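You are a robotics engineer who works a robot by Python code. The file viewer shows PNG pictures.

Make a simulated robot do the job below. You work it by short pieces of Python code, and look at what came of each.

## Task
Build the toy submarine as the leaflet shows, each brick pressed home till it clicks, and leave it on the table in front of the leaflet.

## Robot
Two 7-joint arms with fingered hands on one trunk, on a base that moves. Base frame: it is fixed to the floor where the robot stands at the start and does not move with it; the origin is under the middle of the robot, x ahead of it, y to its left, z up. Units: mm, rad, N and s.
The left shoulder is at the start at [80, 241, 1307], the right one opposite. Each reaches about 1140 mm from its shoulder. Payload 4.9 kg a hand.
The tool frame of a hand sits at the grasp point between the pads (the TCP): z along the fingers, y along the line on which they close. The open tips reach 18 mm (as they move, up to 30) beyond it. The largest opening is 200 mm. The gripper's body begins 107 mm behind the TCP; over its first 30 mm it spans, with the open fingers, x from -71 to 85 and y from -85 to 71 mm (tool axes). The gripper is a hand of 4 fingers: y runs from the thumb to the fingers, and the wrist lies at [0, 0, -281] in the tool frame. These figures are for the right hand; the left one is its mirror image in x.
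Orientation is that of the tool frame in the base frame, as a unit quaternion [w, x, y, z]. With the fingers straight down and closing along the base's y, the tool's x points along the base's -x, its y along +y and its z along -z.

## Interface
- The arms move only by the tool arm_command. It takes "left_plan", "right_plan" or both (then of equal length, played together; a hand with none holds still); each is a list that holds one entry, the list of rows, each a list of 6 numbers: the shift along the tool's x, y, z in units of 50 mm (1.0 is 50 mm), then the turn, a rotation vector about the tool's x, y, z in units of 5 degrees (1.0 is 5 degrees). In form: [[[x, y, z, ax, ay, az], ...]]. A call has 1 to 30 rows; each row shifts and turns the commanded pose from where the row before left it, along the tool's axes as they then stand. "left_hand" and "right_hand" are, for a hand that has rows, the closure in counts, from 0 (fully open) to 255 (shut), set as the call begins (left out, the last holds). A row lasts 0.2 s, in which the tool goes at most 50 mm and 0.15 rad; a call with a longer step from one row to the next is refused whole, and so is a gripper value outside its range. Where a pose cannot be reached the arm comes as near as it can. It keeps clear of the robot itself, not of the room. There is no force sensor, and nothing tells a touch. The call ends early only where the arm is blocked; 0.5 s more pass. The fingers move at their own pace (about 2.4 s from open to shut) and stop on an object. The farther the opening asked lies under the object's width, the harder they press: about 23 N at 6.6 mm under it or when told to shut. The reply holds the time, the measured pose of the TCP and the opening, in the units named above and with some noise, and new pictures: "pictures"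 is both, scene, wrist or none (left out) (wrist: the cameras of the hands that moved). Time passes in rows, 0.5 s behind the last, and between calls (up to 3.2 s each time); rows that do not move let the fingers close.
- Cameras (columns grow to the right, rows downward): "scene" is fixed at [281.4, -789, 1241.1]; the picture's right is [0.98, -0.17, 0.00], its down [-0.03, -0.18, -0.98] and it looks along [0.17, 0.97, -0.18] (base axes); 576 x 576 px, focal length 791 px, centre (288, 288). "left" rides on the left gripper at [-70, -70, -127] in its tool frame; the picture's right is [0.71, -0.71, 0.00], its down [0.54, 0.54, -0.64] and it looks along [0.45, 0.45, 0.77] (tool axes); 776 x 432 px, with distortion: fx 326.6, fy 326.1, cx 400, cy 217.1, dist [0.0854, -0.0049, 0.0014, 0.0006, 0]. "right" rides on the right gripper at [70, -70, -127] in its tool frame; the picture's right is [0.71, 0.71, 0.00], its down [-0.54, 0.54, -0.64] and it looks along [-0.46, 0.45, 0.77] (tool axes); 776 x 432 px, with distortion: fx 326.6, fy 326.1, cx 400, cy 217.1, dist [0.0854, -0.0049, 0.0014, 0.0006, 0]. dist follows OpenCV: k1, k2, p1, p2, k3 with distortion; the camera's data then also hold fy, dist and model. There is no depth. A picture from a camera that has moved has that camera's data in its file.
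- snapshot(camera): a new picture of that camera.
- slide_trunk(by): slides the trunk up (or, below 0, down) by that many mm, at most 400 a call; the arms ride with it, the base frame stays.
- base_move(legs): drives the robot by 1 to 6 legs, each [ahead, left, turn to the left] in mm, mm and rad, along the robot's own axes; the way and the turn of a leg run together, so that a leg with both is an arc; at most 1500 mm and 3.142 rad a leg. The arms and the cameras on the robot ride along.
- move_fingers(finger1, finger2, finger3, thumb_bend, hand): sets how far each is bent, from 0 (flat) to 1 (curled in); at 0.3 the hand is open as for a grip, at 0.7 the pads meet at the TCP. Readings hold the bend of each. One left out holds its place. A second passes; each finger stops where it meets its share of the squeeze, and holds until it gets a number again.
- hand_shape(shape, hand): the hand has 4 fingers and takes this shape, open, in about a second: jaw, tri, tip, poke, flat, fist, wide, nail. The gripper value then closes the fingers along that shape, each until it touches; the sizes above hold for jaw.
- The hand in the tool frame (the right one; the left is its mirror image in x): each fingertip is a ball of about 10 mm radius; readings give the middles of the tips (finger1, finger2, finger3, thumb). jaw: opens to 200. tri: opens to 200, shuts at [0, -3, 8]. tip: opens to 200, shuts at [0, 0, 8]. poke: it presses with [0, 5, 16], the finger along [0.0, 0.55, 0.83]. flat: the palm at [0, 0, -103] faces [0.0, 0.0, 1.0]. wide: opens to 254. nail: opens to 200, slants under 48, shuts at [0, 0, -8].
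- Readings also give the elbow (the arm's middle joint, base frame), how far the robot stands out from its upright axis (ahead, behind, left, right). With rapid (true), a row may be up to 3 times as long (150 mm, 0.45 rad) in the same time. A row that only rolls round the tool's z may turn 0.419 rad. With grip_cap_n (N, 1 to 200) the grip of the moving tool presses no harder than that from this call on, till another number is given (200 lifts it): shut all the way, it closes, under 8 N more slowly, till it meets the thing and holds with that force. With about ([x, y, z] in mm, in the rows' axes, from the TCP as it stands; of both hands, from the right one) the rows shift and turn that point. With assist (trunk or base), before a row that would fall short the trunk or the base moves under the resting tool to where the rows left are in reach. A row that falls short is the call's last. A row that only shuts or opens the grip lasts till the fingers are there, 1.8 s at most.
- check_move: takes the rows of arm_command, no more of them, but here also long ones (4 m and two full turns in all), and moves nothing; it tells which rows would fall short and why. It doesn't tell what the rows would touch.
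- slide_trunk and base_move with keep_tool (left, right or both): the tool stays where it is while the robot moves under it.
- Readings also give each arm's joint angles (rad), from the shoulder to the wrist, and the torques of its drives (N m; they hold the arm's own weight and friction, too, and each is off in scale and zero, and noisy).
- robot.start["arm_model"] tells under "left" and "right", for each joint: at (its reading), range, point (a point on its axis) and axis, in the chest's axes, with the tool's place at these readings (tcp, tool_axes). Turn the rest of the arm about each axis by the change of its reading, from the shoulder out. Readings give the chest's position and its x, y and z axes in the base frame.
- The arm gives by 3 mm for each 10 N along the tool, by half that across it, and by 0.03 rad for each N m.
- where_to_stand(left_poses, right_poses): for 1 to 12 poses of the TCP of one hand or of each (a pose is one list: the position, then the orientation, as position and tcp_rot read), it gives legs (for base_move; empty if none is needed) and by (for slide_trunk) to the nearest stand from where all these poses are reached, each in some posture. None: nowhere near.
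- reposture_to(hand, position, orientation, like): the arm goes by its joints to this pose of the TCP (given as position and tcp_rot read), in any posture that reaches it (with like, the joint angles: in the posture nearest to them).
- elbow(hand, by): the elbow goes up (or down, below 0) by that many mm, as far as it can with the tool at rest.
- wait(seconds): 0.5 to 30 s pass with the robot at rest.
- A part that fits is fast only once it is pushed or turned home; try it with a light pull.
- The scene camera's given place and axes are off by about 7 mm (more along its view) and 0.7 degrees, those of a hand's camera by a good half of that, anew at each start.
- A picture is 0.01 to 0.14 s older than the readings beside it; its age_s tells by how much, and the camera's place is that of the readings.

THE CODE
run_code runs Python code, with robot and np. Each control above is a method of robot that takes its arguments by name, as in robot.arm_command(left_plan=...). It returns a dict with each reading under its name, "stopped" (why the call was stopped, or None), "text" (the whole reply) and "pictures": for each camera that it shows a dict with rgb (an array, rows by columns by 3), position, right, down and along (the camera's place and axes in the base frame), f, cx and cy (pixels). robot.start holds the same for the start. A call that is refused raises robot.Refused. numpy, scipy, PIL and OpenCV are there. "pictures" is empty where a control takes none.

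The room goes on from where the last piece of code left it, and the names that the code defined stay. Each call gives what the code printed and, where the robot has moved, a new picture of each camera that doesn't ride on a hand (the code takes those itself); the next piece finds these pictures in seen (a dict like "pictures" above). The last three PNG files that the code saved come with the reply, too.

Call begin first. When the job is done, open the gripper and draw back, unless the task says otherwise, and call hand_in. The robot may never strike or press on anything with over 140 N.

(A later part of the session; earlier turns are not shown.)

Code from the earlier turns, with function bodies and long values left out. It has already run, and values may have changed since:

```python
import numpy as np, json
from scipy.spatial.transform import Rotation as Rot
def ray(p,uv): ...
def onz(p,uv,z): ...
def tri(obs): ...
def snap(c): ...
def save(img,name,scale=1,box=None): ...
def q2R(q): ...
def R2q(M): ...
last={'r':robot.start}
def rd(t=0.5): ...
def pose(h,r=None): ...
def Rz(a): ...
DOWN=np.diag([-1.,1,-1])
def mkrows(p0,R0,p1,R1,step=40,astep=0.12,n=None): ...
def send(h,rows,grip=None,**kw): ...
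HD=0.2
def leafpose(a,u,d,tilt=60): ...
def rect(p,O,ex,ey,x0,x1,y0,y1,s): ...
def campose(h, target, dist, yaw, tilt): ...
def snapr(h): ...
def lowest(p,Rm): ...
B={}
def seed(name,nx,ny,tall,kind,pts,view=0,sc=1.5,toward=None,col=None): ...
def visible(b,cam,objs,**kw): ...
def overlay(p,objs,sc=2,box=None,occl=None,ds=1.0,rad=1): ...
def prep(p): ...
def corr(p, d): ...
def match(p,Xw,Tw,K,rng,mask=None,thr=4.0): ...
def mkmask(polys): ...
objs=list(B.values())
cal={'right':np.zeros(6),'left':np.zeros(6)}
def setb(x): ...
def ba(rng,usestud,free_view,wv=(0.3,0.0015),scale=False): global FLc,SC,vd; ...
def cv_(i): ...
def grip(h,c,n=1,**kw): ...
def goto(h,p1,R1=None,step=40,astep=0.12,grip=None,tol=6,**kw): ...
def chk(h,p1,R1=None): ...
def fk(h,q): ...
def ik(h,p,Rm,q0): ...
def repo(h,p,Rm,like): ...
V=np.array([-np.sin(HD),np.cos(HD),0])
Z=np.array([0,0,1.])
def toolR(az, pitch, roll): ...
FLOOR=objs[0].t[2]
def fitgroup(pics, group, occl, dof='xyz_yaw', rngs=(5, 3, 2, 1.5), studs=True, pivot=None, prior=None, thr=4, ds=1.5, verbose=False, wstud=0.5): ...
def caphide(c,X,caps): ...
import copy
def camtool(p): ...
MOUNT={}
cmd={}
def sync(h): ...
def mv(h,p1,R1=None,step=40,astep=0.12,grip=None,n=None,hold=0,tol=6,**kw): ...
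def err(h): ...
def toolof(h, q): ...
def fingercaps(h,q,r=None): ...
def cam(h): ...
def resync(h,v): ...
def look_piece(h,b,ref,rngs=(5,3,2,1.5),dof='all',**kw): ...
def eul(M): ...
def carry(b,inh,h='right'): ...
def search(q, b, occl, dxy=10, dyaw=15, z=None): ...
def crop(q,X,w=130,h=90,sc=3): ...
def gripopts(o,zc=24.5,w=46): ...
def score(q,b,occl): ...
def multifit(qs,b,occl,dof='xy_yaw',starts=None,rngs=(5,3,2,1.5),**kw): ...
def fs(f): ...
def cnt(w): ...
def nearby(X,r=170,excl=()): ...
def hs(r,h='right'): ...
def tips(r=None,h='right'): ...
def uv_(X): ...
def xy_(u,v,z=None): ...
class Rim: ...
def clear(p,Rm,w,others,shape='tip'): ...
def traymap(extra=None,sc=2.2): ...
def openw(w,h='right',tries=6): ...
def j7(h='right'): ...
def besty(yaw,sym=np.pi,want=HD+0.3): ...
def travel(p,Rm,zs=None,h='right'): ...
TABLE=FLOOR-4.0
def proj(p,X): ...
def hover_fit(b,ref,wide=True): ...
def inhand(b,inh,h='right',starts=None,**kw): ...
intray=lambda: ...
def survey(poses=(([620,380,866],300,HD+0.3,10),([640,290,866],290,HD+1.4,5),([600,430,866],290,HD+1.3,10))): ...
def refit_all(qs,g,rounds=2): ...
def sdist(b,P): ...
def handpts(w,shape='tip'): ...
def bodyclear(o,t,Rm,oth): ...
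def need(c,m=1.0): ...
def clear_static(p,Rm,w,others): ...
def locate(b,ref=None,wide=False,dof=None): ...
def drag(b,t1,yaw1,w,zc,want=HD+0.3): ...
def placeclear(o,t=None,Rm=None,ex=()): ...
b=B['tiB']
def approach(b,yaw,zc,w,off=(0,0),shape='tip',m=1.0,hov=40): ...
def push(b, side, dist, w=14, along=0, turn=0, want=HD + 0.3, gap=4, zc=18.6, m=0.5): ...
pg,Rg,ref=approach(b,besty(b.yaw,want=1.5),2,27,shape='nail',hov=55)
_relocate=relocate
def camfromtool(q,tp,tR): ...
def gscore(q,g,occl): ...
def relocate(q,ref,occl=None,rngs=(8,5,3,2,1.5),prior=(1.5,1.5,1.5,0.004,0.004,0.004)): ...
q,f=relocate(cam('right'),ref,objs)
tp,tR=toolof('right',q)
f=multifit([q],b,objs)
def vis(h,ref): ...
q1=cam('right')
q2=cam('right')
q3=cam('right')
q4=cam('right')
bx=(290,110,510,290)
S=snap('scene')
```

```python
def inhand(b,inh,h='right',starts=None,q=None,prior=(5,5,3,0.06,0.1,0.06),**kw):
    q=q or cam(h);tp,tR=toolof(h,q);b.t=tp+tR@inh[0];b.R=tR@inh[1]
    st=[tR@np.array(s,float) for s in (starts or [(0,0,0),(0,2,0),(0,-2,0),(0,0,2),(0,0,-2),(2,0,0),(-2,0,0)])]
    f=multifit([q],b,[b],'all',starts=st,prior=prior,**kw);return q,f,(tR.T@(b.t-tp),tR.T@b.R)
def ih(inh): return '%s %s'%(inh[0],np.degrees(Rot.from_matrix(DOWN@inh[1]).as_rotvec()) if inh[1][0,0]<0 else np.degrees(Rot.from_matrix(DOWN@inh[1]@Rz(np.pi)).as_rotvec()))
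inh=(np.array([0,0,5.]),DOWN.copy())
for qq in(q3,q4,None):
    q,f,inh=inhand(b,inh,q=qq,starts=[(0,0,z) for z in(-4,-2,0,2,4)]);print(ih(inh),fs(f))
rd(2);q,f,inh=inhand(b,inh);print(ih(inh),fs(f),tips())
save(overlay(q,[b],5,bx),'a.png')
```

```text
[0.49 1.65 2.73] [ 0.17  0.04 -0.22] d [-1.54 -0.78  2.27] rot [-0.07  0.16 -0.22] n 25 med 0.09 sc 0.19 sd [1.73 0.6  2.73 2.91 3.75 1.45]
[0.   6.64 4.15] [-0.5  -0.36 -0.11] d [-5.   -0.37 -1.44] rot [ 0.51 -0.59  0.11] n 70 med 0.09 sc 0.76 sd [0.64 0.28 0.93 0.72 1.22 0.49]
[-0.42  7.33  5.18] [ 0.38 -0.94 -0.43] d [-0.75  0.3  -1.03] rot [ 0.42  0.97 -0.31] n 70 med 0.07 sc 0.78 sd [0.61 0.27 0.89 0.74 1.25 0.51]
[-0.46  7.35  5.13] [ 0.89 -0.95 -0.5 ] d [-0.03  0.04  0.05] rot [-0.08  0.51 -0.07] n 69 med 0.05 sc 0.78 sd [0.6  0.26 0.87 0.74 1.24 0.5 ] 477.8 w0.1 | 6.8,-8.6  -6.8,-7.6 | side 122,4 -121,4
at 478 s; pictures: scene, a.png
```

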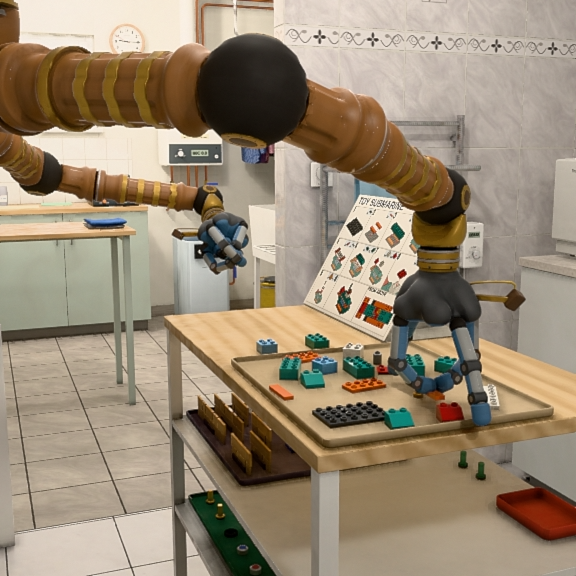

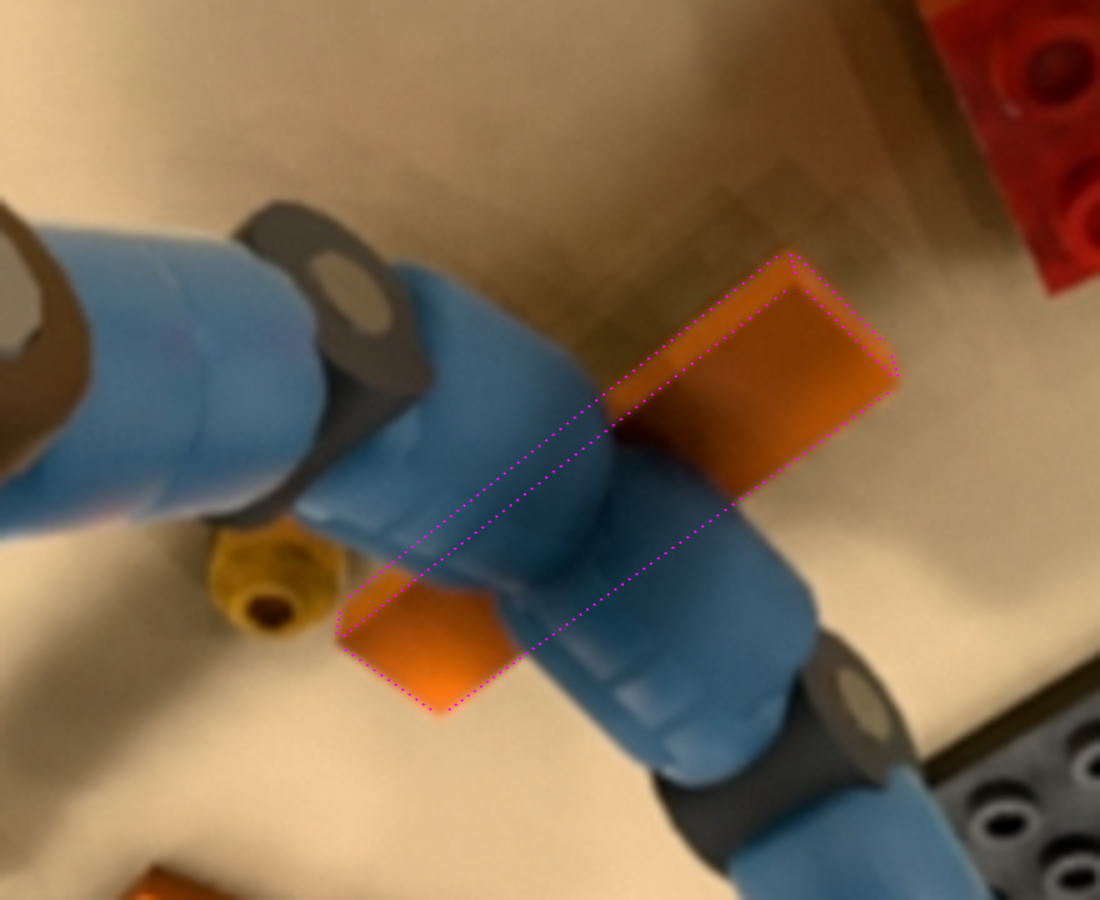

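```python
MB=B['base']
tgt_t=lambda loc:MB.t+MB.R@np.array(loc,float)
def toolfor(inh,t,Rm):
    tR=Rm@inh[1].T;return t-tR@inh[0],tR
def nearR(Rm,Rcur,sym=2):
    c=[Rm@Rz(2*np.pi*k/sym) for k in range(sym)];return max(c,key=lambda M:np.trace(M.T@Rcur))
mv('right',cmd['right'][0]+[0,0,25],step=8)
Rt=Rz(MB.yaw)
if inh[1][0,0]>0: Rt=Rt@Rz(np.pi)
p,Rm=toolfor(inh,tgt_t([0,24,6.4+45]),Rt);print(p,eul(Rm))
mv('right',p,Rm,step=15,astep=0.08);print(tips())
S=snap('scene');S['hand']='scene';prep(S)
stat=[o for o in objs if o is not b]
def relocate_scene(S,ref,rngs=(8,6,4,3,2,1.5)):
    g=copy.deepcopy(ref);f=fitgroup([S],g,g,'all',pivot=S['position'],rngs=rngs,prior=(8,8,8,0.015,0.015,0.015),ds=2.0,studs=False)
    M=g[0].R@ref[0].R.T;t=g[0].t-M@ref[0].t;q2=dict(S);q2['position']=M.T@(S['position']-t)
    for k in('right','down','along'): q2[k]=M.T@S[k]
    return q2,f
S2,f=relocate_scene(S,stat);print(fs(f),gscore(S2,stat,stat))
save(overlay(S2,stat,5,(235,320,535,450)),'a.png')
```

```text
[550.26 255.42 923.13] [-179.11   -0.95 -167.73]
483.6 w0.1 | 6.8,-8.6  -6.8,-7.6 | side 122,4 -121,4
d [-1.07 11.41  1.43] rot [-0.55 -0.08 -0.13] n 1672 med 0.36 sc 0.00 sd [0.93 0.73 0.85 0.03 0.04 0.04] 0.5530107429145072
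at 484 s; pictures: scene, a.png
```

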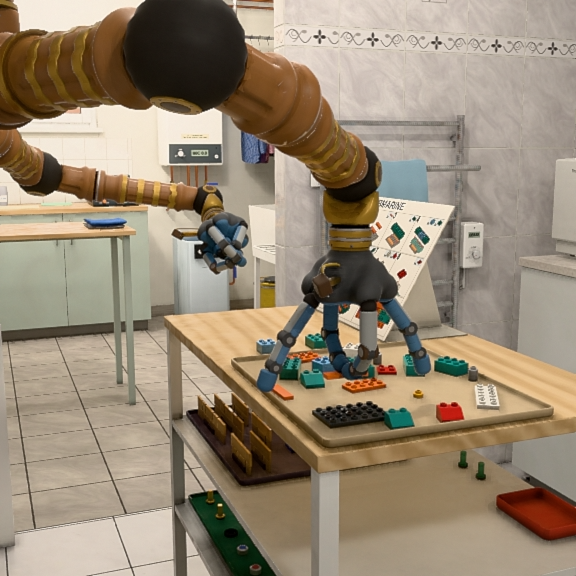

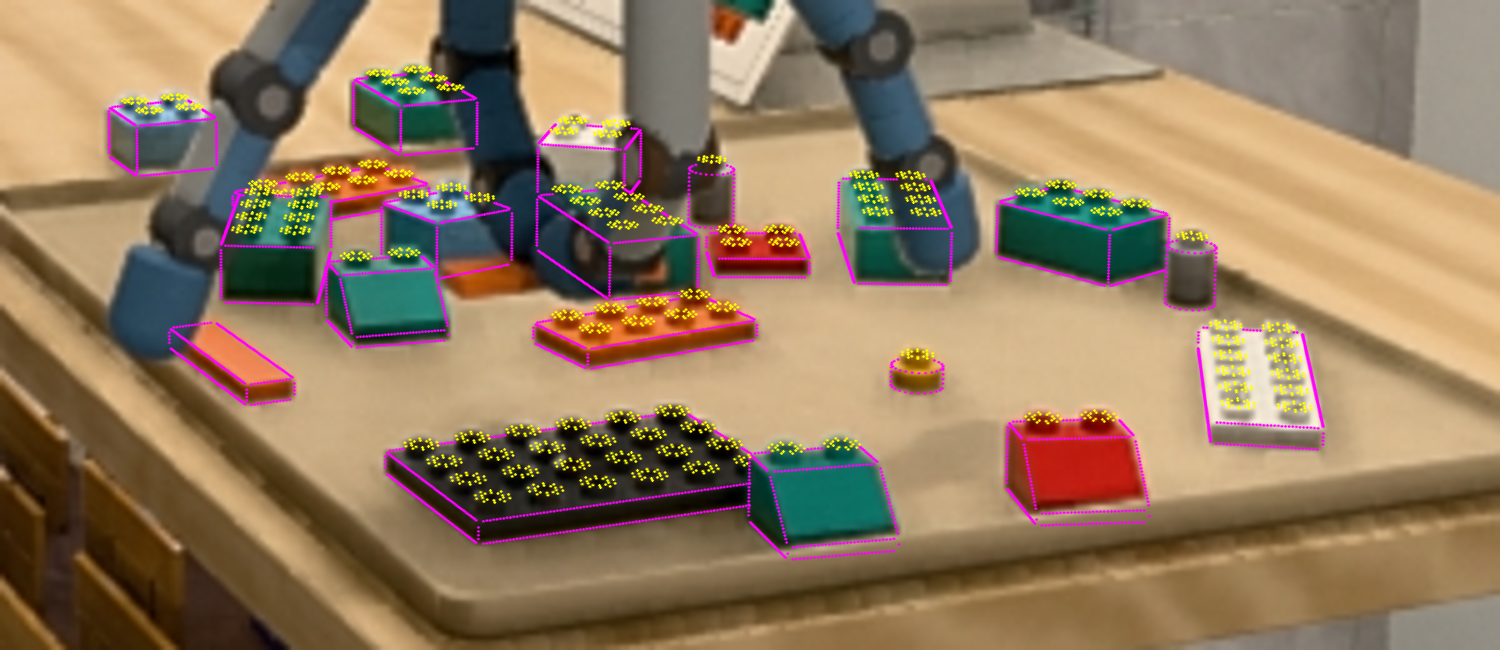

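```python
SCN={k:S2[k] for k in('position','right','down','along')}
def scene():
    S=dict(snap('scene'));S.update(SCN);S['hand']='scene';return S
model=[MB]
def relpose(b,loc,lyaw=0):
    d=MB.R.T@(b.t-MB.t)-np.array(loc,float);Rt=nearR(MB.R@Rz(lyaw),b.R,1 if b.kind=='slope' else 4 if b.nx==b.ny else 2)
    a=np.degrees(MB.R.T@Rot.from_matrix(b.R@Rt.T).as_rotvec())
    if b.kind=='round': a[2]=0
    return d,a
def measure(b,inh,starts=((0,0,0),),extra=(),prior=(3,3,3,0.06,0.1,0.06),aux=()):
    q,f0=relocate(cam('right'),model+list(aux),model+[b]);tp,tR=toolof('right',q)
    b.t=tp+tR@inh[0];b.R=tR@inh[1]
    f=multifit([q]+list(extra),b,model+[b],'all',starts=[tR@np.array(s,float) for s in starts],prior=prior,rngs=(4,2,1.5))
    v=np.concatenate([tp-cmd['right'][0],np.degrees(Rot.from_matrix(tR@cmd['right'][1].T).as_rotvec())])
    f['ms']=f0['score']
    return q,f,(tR.T@(b.t-tp),tR.T@b.R),v
def correct(b,loc,dz,lyaw=0,tilt=True,**kw):
    # shift the hand so that the held part comes to loc + dz
    Rt=nearR(MB.R@Rz(lyaw),b.R,1 if b.kind=='slope' else 4 if b.nx==b.ny else 2);t=tgt_t(loc)+[0,0,dz]
    rv=Rot.from_matrix(Rt@b.R.T).as_rotvec()
    if b.kind=='round': rv=np.cross(b.R[:,2],Z)
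    if not tilt: rv[:2]=0
    M=Rot.from_rotvec(rv).as_matrix();p0,R0=cmd['right']
    mv('right',t+M@(p0-b.t),M@R0,**kw)
def rp(b,loc,lyaw=0): d,a=relpose(b,loc,lyaw);return 'rel %s ang %s'%(d,a)
loc=[0,24,6.4]
q,f,inh,v=measure(b,inh,aux=[B['slA'],B['orA'],B['slB']]);print(rp(b,loc),ih(inh),v,f['score'],f['ms'])
correct(b,loc,14,step=10)
for i in range(2):
    q,f,inh,v=measure(b,inh);print(rp(b,loc),ih(inh),v,f['score'],f['ms'],f['sd'])
    correct(b,loc,7,tilt=False,step=5)
q,f,inh,v=measure(b,inh);print(rp(b,loc),ih(inh),v,f['score'],f['ms'],f['sd'])
save(overlay(q,model+[b],4,(250,60,560,300)),'a.png');S=scene();save(overlay(S,stat+[b],9,(290,370,420,440)),'b.png');save(S,'c.png',9,(290,370,420,440))
```

```text
rel [ 1.64  0.99 44.15] ang [ 0.24 -1.42 -0.94] [-0.98  8.13  6.23] [ 0.75 -2.24 -1.38] [ 1.07  0.41  0.21  0.4  -0.04 -0.08] 0.7276090368639687 0.41468300136128183
rel [-1.05 -0.3  15.22] ang [0.71 1.42 0.77] [-0.44  7.32  5.02] [ 1.8  -1.04 -0.68] [0.42 0.84 0.21 0.03 0.09 0.03] 0.7439594347188235 0.2693323330557161 [0.23 0.61 0.94 1.39 0.8  0.52]
rel [-0.21 -0.65  7.91] ang [0.81 1.72 0.03] [-0.24  7.15  4.69] [ 1.88 -0.75 -0.55] [ 0.49  0.35  0.78  0.02  0.11 -0.06] 0.8115967584020327 0.29285805843072227 [0.23 0.6  0.92 1.28 0.78 0.51]
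rel [0.37 0.06 6.89] ang [0.77 1.81 0.1 ] [-0.17  7.06  4.53] [ 1.85 -0.65 -0.48] [ 0.88  0.59  0.5   0.02  0.1  -0.03] 0.8073693823895134 0.31433660259658897 [0.24 0.6  0.93 1.27 0.77 0.51]
at 487 s; pictures: scene, a.png, b.png, c.png
```

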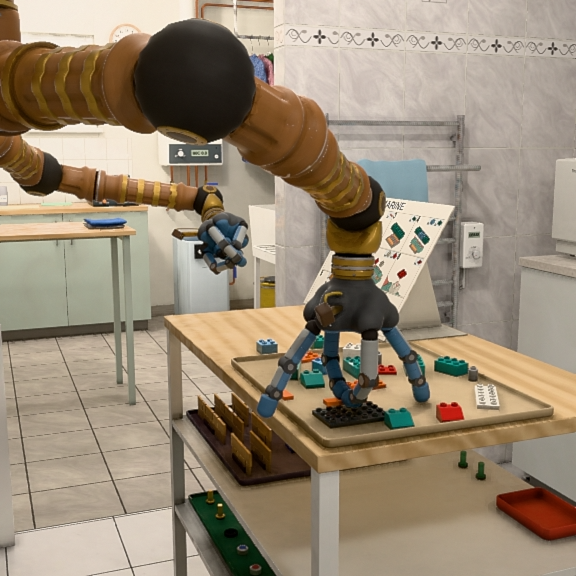

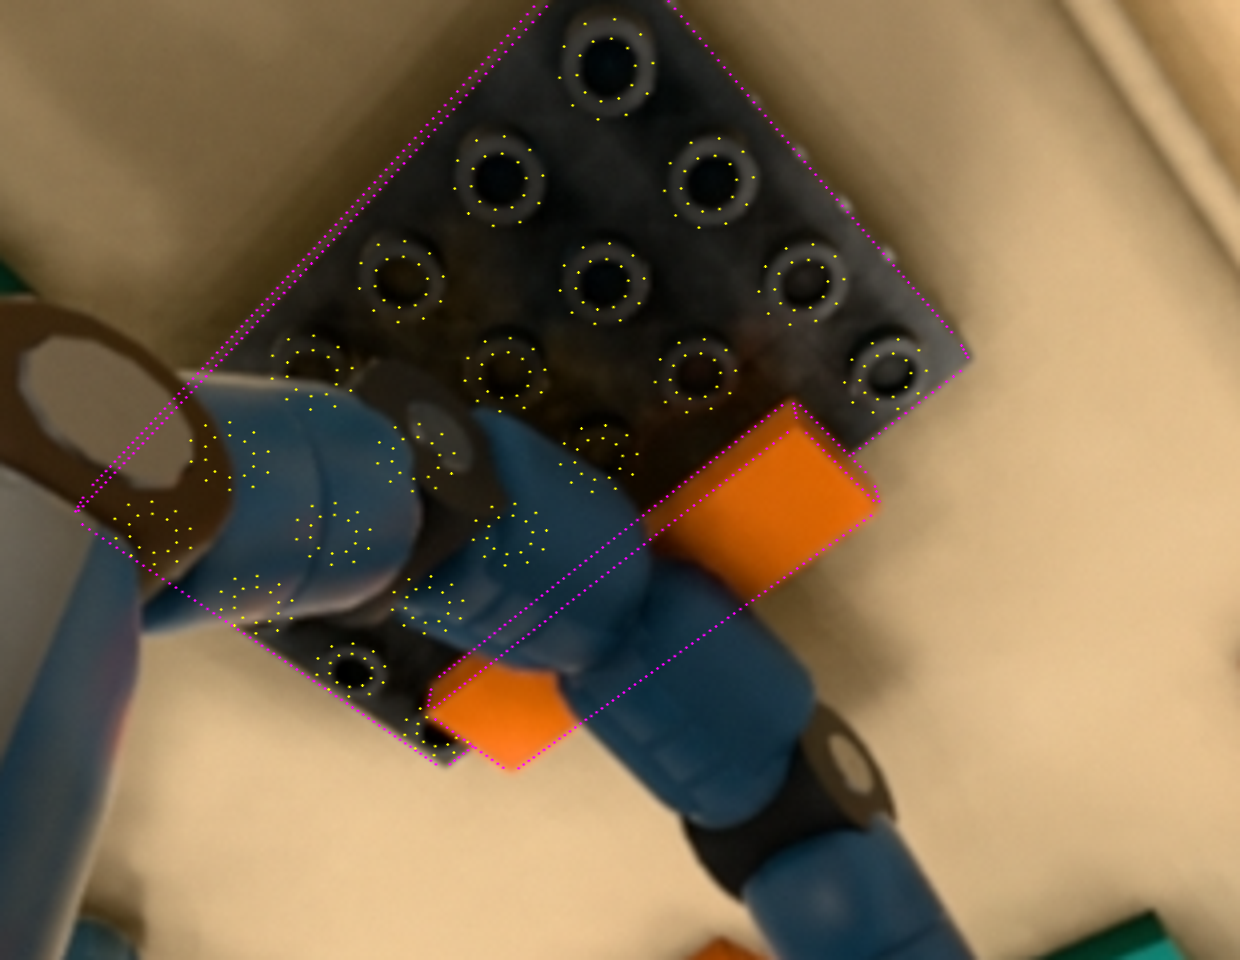

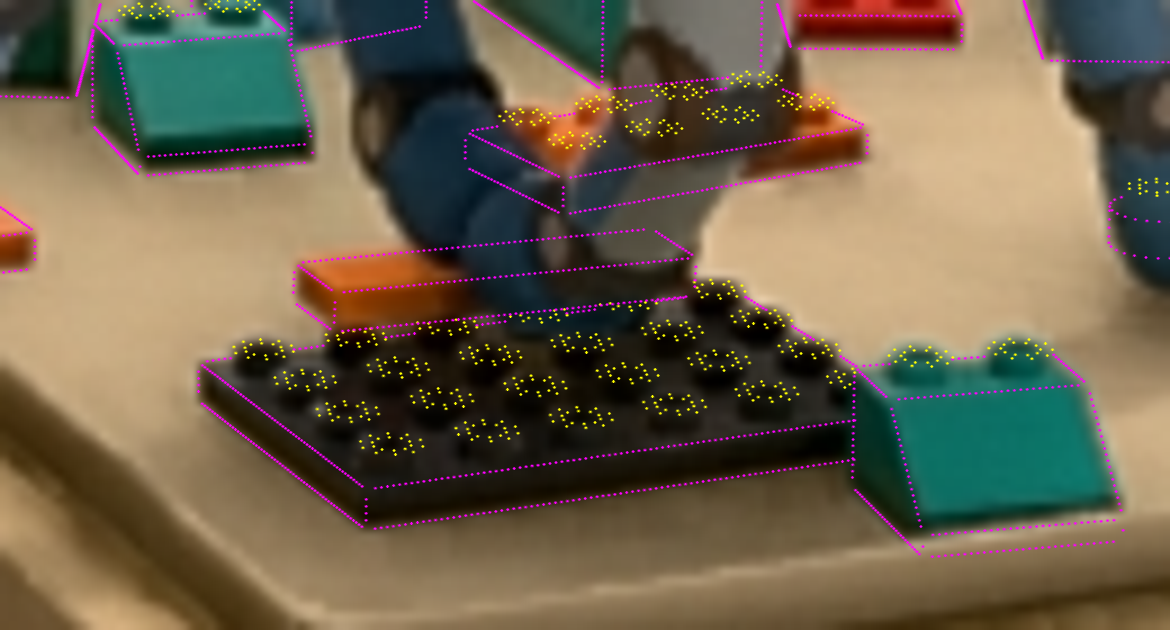

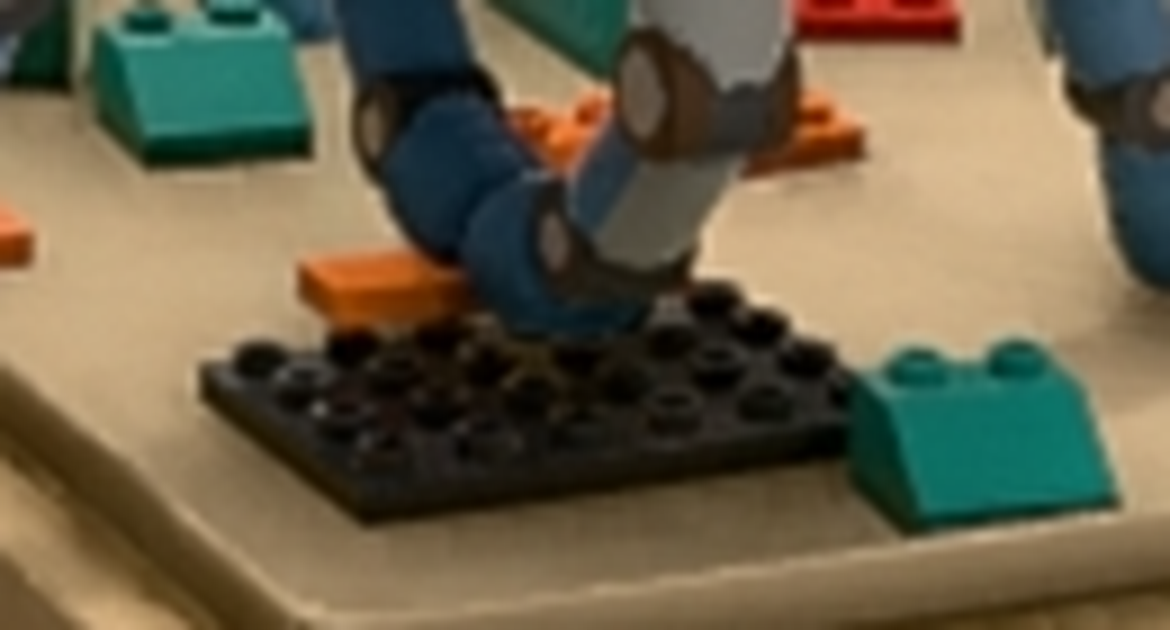

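```python
correct(b,loc,5.5,tilt=False)
q,f,inh,v0=measure(b,inh);print(rp(b,loc),ih(inh),v0)
for i in range(9):
    mv('right',cmd['right'][0]-[0,0,1.2]);q,f,inh,v=measure(b,inh)
    print(i,rp(b,loc),ih(inh),'give',(v-v0)[:3],round(f['score'],2),tips()[6:])
save(overlay(q,model+[b],4,(250,60,560,300)),'a.png');S=scene();save(overlay(S,stat+[b],9,(290,370,420,440)),'b.png')
```

```text
rel [-0.25  0.09  5.59] ang [0.83 1.85 0.11] [-0.1   7.    4.41] [ 1.89 -0.58 -0.44] [0.68 0.69 0.46 0.05 0.07 0.04]
0 rel [-0.78 -0.57  3.77] ang [0.53 6.87 1.74] [0.75 6.55 5.37] [1.6  4.45 1.21] give [ 0.38 -0.1   0.3 ] 0.16 w0.1 | 6.8,-8.6  -6.7,-7.4 | side 122,4 -121,4
1 rel [-0.37 -1.26  2.87] ang [0.25 6.18 3.57] [0.35 5.84 5.25] [1.28 3.76 3.02] give [ 0.38 -0.09  0.48] 0.33 w0.1 | 6.8,-8.6  -6.7,-7.4 | side 122,4 -120,3
2 rel [-0.46 -0.69  2.  ] ang [0.59 6.9  3.93] [-0.34  5.76  4.98] [1.64 4.49 3.28] give [-0.52  0.37  0.57] 0.33 w0.1 | 6.8,-8.6  -6.7,-7.4 | side 122,4 -120,3
3 rel [-0.01 -0.41  1.69] ang [1.2  5.9  3.79] [-0.28  6.21  4.68] [1.88 4.6  3.23] give [-0.08  0.26  1.12] 0.33 w0.1 | 6.8,-8.6  -6.7,-7.4 | side 122,4 -120,3
4 rel [-0.38 -0.41  1.93] ang [1.48 5.84 3.65] [-0.11  6.36  4.3 ] [2.35 4.71 3.12] give [-0.27  0.07  2.21] 0.34 w0.1 | 6.8,-8.6  -6.7,-7.4 | side 122,4 -122,4
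5 rel [-0.86 -1.65  3.87] ang [2.22 5.9  3.64] [-0.04  6.36  3.44] [3.02 5.05 3.24] give [-0.46 -1.25  4.47] 0.31 w0.1 | 6.8,-8.6  -6.7,-7.4 | side 122,4 -122,4
6 rel [0.57 0.94 1.41] ang [1.34 5.03 2.59] [-0.98  7.23  2.87] [2.05 4.53 2.1 ] give [-0.34  0.51  2.66] 0.14 w0.1 | 6.8,-8.6  -6.7,-7.4 | side 122,4 -122,4
7 rel [1.14 4.78 3.05] ang [1.64 3.55 3.79] [-1.04  7.85  1.47] [2.55 3.24 3.13] give [-0.49  3.75  4.13] 0.12 w0.1 | 6.8,-8.6  -6.7,-7.4 | side 122,4 -122,4
8 rel [1.93 4.95 2.1 ] ang [0.91 3.29 3.43] [-1.81  8.03  2.22] [1.82 3.06 2.68] give [-0.45  3.76  5.13] 0.11 w0.1 | 7.2,-9.4  -6.7,-7.4 | side 122,4 -122,4
at 497 s; pictures: scene, a.png, b.png
```

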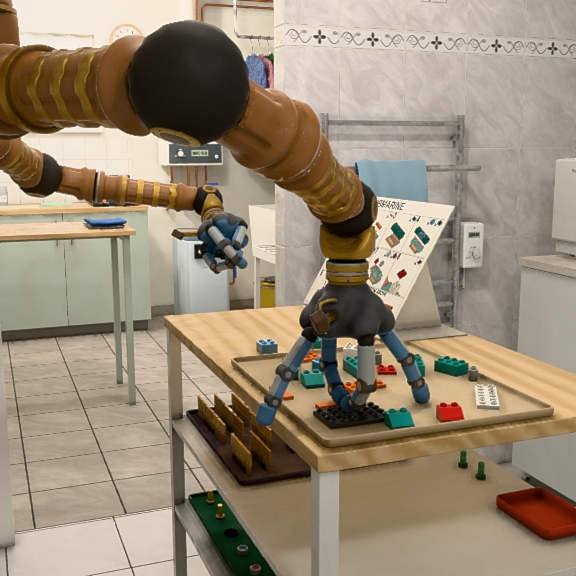

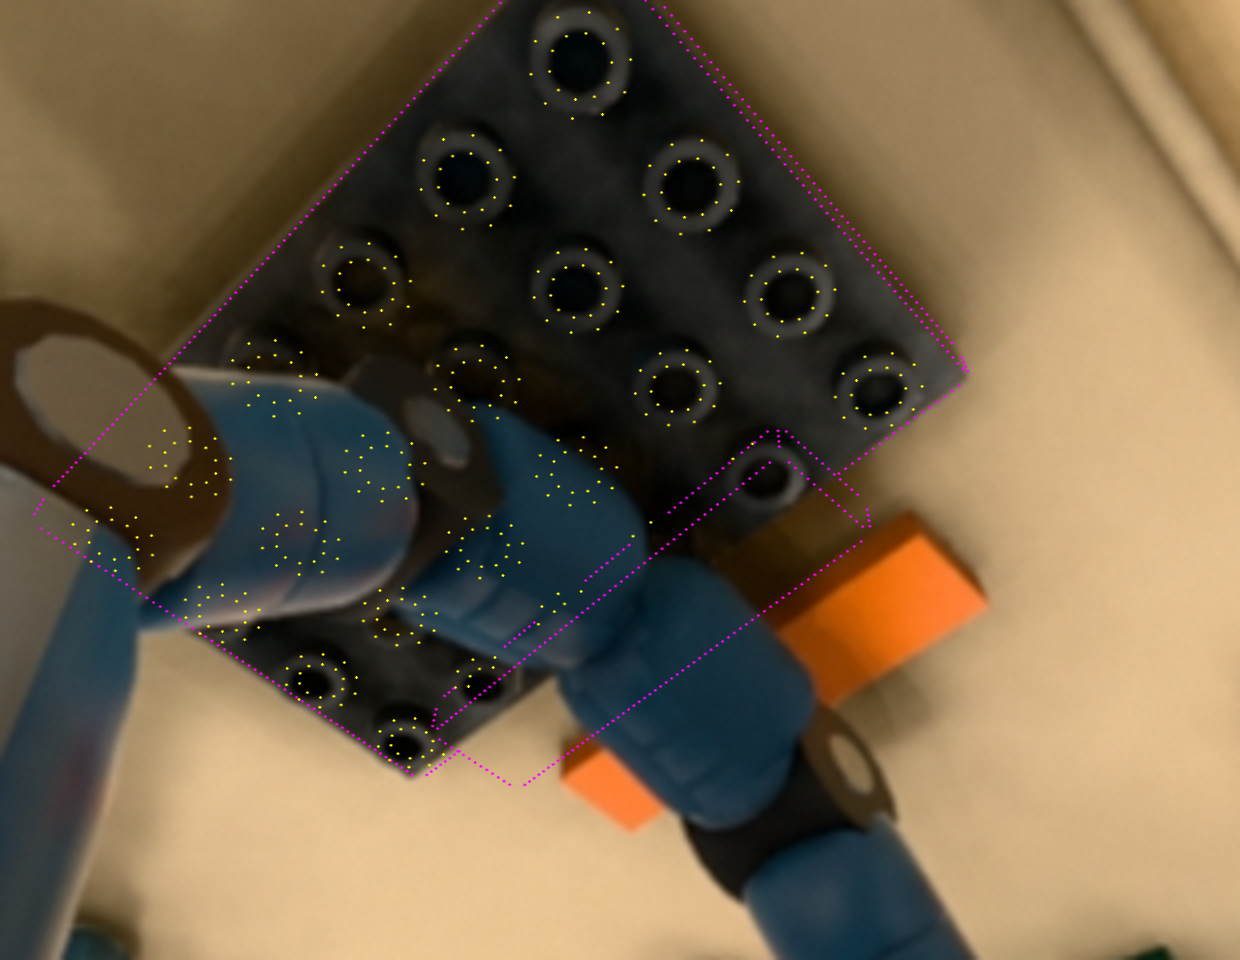

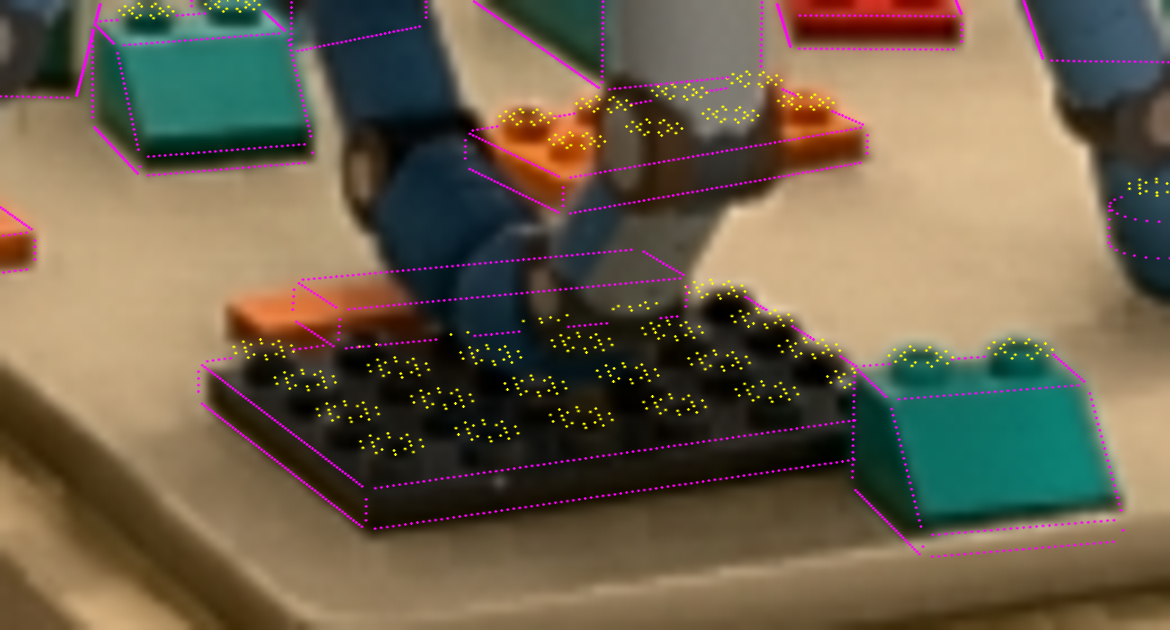

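```python
mv('right',cmd['right'][0]+[0,0,45],step=10)
grip('right',150,1,grip_cap_n=200);last['r']=robot.hand_shape(shape='tip',hand='right');grip('right',120,2);rd()
ref=[o for o in objs if o is not b and o is not MB]
q,f=relocate(cam('right'),ref,ref);print(fs(f))
b.t=tgt_t([0,46,0]);b.R=Rz(MB.yaw)
for o in(MB,b):
    search(q,o,objs,8,10);print(o.name,fs(multifit([q],o,objs)),uv_(o.t),np.degrees(o.yaw))
save(overlay(q,objs),'a.png');save(traymap(),'b.png')
```

```text
d [-0.23  0.2  -0.98] rot [-0.3   0.04  0.1 ] n 1633 med 0.41 sc 0.62 sd [0.15 0.14 0.21 0.06 0.04 0.04]
base d [ 0.18 -0.56  0.  ] rot [ 0.   0.  -1.1] n 608 med 0.31 sc 0.49 sd [0.05 0.05 0.   0.   0.   0.09] [92.11 96.17] 10.676032609047997
tiB d [ 0.41 -0.35  0.  ] rot [ 0.    0.   -0.59] n 147 med 0.23 sc 0.71 sd [0.12 0.08 0.   0.   0.   0.24] [ 92.73 150.37] 11.188760589547867
at 507 s; pictures: scene, a.png, b.png
```

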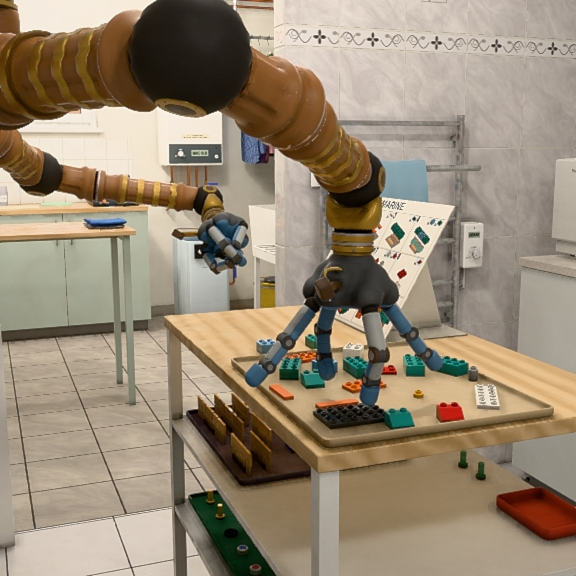

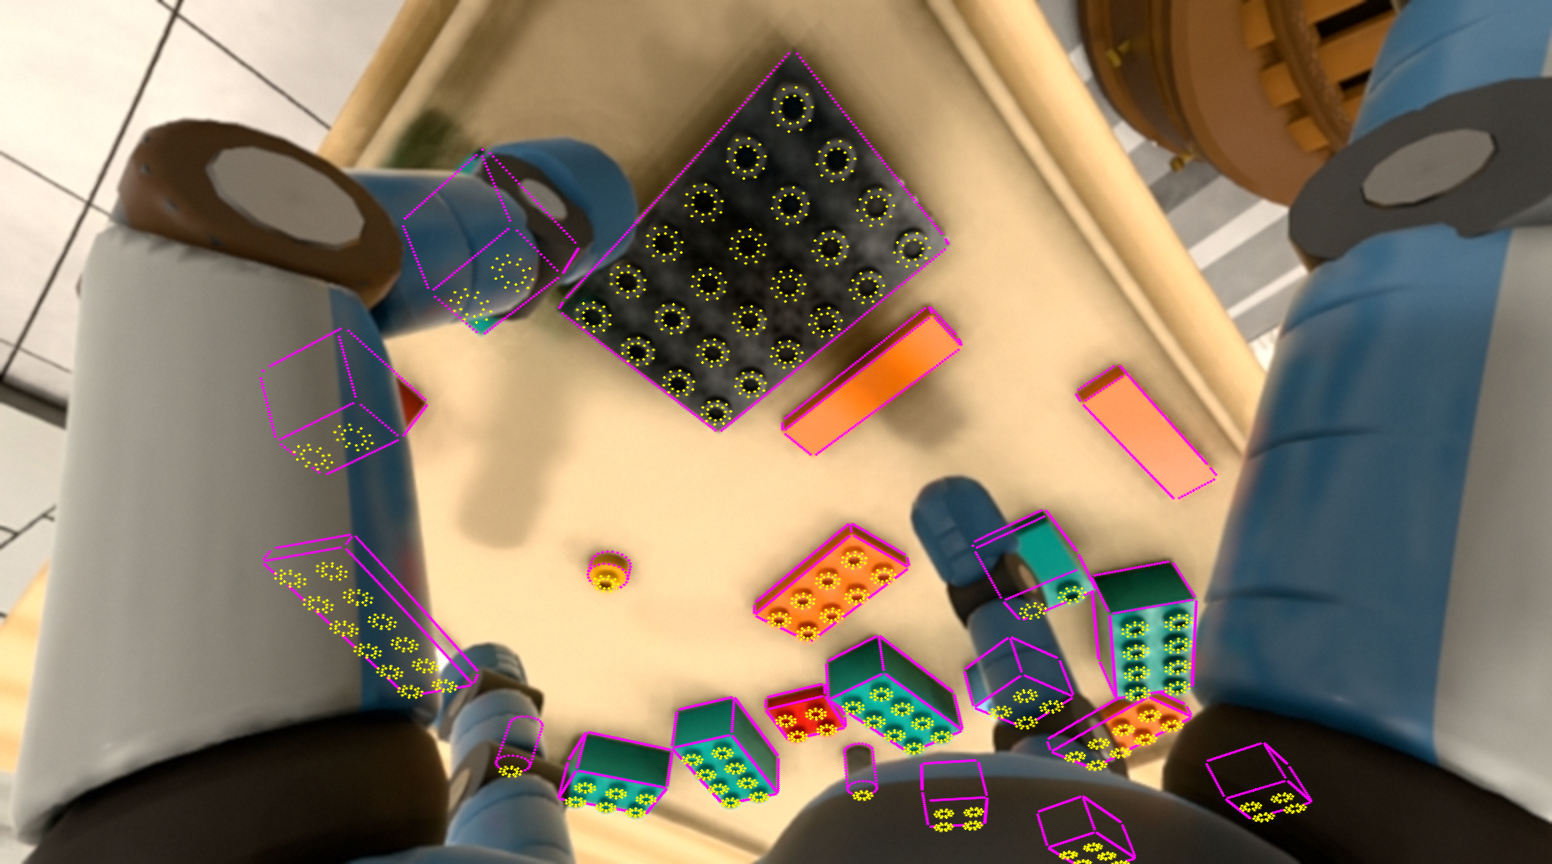

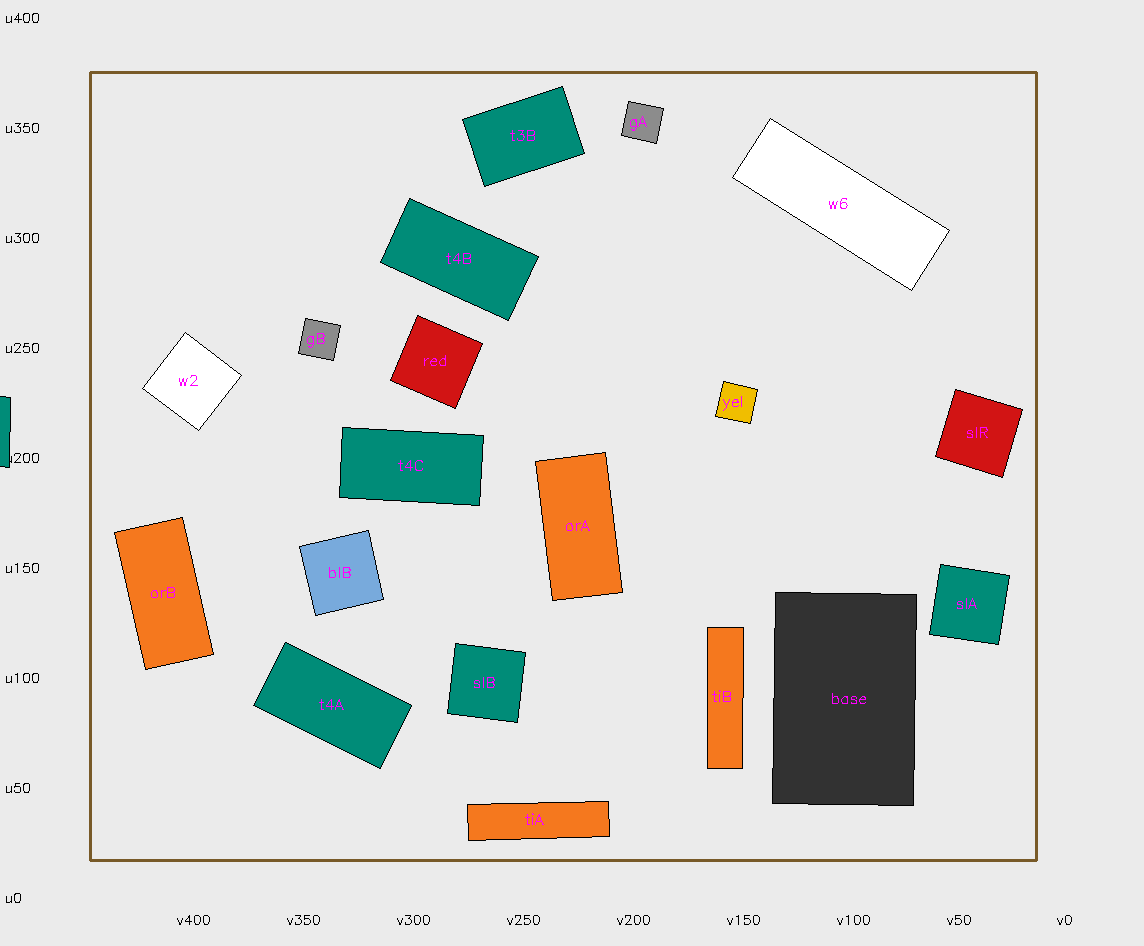

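```python
oth=[x for x in objs if x is not b]
for vv in(182,185,188,191): print(vv,clear(xy_(92,vv),Rz(b.yaw)@DOWN,26,oth,'nail'))
print(b.R[:,1]@V)
q=push(b,-1,35,gap=-2.5,m=-4.5,want=1.5)
print(clear(b.t,Rz(b.yaw)@DOWN,26,oth,'nail'))
save(overlay(q,objs),'a.png')
```

```text
182 [(-0.9, 'base'), (12.3, 'orA')]
185 [(-0.8, 'slB'), (9.4, 'orA')]
188 [(-1.4, 'slB'), (6.6, 'orA')]
191 [(-4.4, 'slB'), (3.8, 'orA')]
0.9999888641787181
tiB d [0.6  0.02 0.  ] rot [0.   0.   0.44] n 66 med 0.14 sc 0.64 sd [0.12 0.11 0.   0.   0.   0.29] arm [-1.19 -0.81  0.49  0.07  0.07 -0.15]
Traceback (most recent call last):
  File "code67", line 5, in <module>
    q=push(b,-1,35,gap=-2.5,m=-4.5,want=1.5)
  File "code57", line 17, in push
    c=clear_static(p+[0,0,zc],Rz(y+k)@DOWN,w,oth);need(c,m)
                                                  ~~~~^^^^^
  File "code53", line 3, in need
    if min(c[0][0],c[1][0])<m: raise RuntimeError('no room '+str(c))
                               ^^^^^^^^^^^^^^^^^^^^^^^^^^^^^^^^^^^^^
RuntimeError: no room [(-4.6, 'base'), (-3.3, 'slB')]
at 515 s; pictures: scene
```

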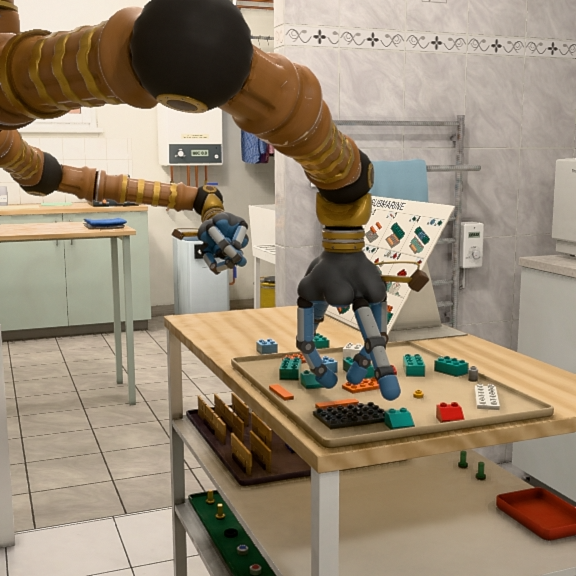

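```python
def pick(b,want=1.5,zc=24,wo=44,wc=25,off=(0,0),k=0,m=1.0,lift=40):
    pg,Rg,ref=approach(b,besty(b.yaw+k*np.pi/2,want=want),zc,wo,off=off,m=m)
    mv('right',pg+[0,0,20],Rg);t=np.array(last['r']['right_fingertips'])
    if abs(t[1,1]-t[3,1]-20-wo)>5: raise RuntimeError('opening '+tips())
    mv('right',pg,step=7)
    inh=(Rg.T@(b.t-pg),Rg.T@b.R)
    grip('right',cnt(wc),2,grip_cap_n=200);t1=tips();rd();print('closed',t1,'\n      ',tips())
    mv('right',pg+[0,0,lift],step=8)
    q,f,inh=inhand(b,inh);print('held',ih(inh),'score %.2f'%f['score'],tips())
    if f['score']<0.3: save(overlay(q,[b]),'a.png');raise RuntimeError('not held?')
    return q,inh
staged={'blA':(0,0),'t3A':(0,0)}
def stage_spot(b,off=(0,0)):
    oth=[o for o in objs if o is not b];best=None;bb=copy.deepcopy(b)
    for vv in range(480,601,10):
        for uu in range(50,311,10):
            for yaw in(HD+np.pi/2,HD,HD+np.pi/4,HD+3*np.pi/4):
                bb.t=xy_(uu,vv,TABLE);bb.R=Rz(yaw)
                if min(np.linalg.norm(o.t-bb.t) for o in oth)<62: continue
                if yaw!=HD+np.pi/2 and uu>200: continue
                c=clear(bb.t+[0,0,23],bb.R@DOWN,46,oth);mm=min(c[0][0],c[1][0])
                if mm<6: continue
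                for n in staged:
                    o=B[n]
                    if o is b: continue
                    c=clear(o.t+[0,0,23],o.R@DOWN,46,[bb]);mm=min(mm,min(c[0][0] if c[0][1]!='rim' else 99,c[1][0] if c[1][1]!='rim' else 99))
                if mm>=6: return uu,vv,yaw
def setdown(b,inh,u,v,yaw,z=None,wo=44,want=1.5):
    z=TABLE if z is None else z
    ty=besty(yaw,want=want);Rb=nearR(Rz(yaw),Rz(ty)@DOWN@inh[1],2);p,Rm=toolfor(inh,xy_(u,v,z),Rb)
    Rm=Rz(np.arctan2(-Rm[1,0],-Rm[0,0]))@DOWN
    travel(p+[0,0,15],Rm);e=np.mean([err('right')],0);mv('right',p+[0,0,-0.5-np.clip(e[2],-3,3)],step=5)
    openw(wo);mv('right',cmd['right'][0]+[0,0,35],step=12)
    b.t=xy_(u,v,z);b.R=Rz(np.arctan2(Rb[1,0],Rb[0,0]));q=cam('right');f=multifit([q],b,objs,'xy_yaw' if b.kind!='round' else 'xy');print('set',b.name,fs(f))
    staged[b.name]=(u,v);return q
b=B['slB'];sp=stage_spot(b);print(sp)
q,inh=pick(b,zc=22,off=(-4,0))
save(overlay(q,[b],4,bx),'a.png')
q=setdown(b,inh,*sp);save(overlay(q,objs),'b.png')
```

```text
(290, 480, 1.7707963267948965)
approach slB d [ 0.33 -0.06  0.  ] rot [0.   0.   0.41] n 135 med 0.27 sc 0.49 sd [0.09 0.11 0.   0.   0.   0.45] arm [ 0.24 -0.03  0.21  0.28  0.15  0.09]
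clear [(11.4, 'tiA'), (-0.0, 'orB')]
Traceback (most recent call last):
  File "code68", line 38, in <module>
    q,inh=pick(b,zc=22,off=(-4,0))
          ~~~~^^^^^^^^^^^^^^^^^^^^
  File "code68", line 3, in pick
    pg,Rg,ref=approach(b,besty(b.yaw+k*np.pi/2,want=want),zc,wo,off=off,m=m)
              ~~~~~~~~^^^^^^^^^^^^^^^^^^^^^^^^^^^^^^^^^^^^^^^^^^^^^^^^^^^^^^
  File "code55", line 12, in approach
    c=clear(pg,Rg,w,[o for o in objs if o is not b],shape);print('clear',c);need(c,m)
                                                                            ~~~~^^^^^
  File "code53", line 3, in need
    if min(c[0][0],c[1][0])<m: raise RuntimeError('no room '+str(c))
                               ^^^^^^^^^^^^^^^^^^^^^^^^^^^^^^^^^^^^^
RuntimeError: no room [(11.4, 'tiA'), (-0.0, 'orB')]
at 522 s; pictures: scene
```

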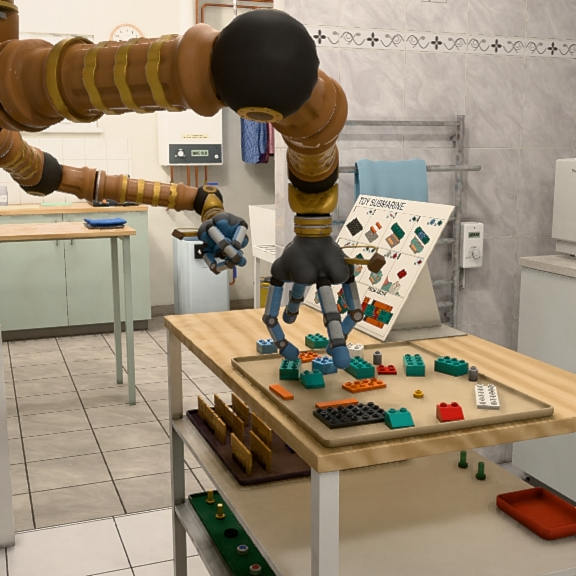

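```python
q,inh=pick(b,zc=23.5,off=(-4.5,0))
save(overlay(q,[b],4,bx),'a.png')
q=setdown(b,inh,290,485,sp[2]);save(overlay(q,objs),'b.png')
print(gripopts(B['t4A'],24,42),gripopts(B['blB'],24,42))
```

```text
approach slB d [ 0.02 -0.01  0.  ] rot [0.   0.   0.03] n 139 med 0.26 sc 0.53 sd [0.09 0.1  0.   0.   0.   0.43] arm [-0.23  0.28  0.41 -0.27  0.18 -0.34]
clear [(12.6, 'tiA'), (1.5, 'orB')]
closed 528.7 w26.1 | 16.3,4.7  -15.5,4.4 | side 135,-4 -134,-4 
       529.2 w25.8 | 17.9,5.2  -15.4,5.0 | side 124,3 -125,2
held [ 5.93 -1.97 23.65] [-2.41 -1.74 -0.64] score 0.08 530.7 w25.4 | 22.2,7.9  -22.0,8.5 | side 146,-13 -140,-8
Traceback (most recent call last):
  File "code69", line 2, in <module>
    q,inh=pick(b,zc=23.5,off=(-4.5,0))
          ~~~~^^^^^^^^^^^^^^^^^^^^^^^^
  File "code68", line 11, in pick
    if f['score']<0.3: save(overlay(q,[b]),'a.png');raise RuntimeError('not held?')
                                                    ^^^^^^^^^^^^^^^^^^^^^^^^^^^^^^^
RuntimeError: not held?
at 531 s; pictures: scene, a.png
```

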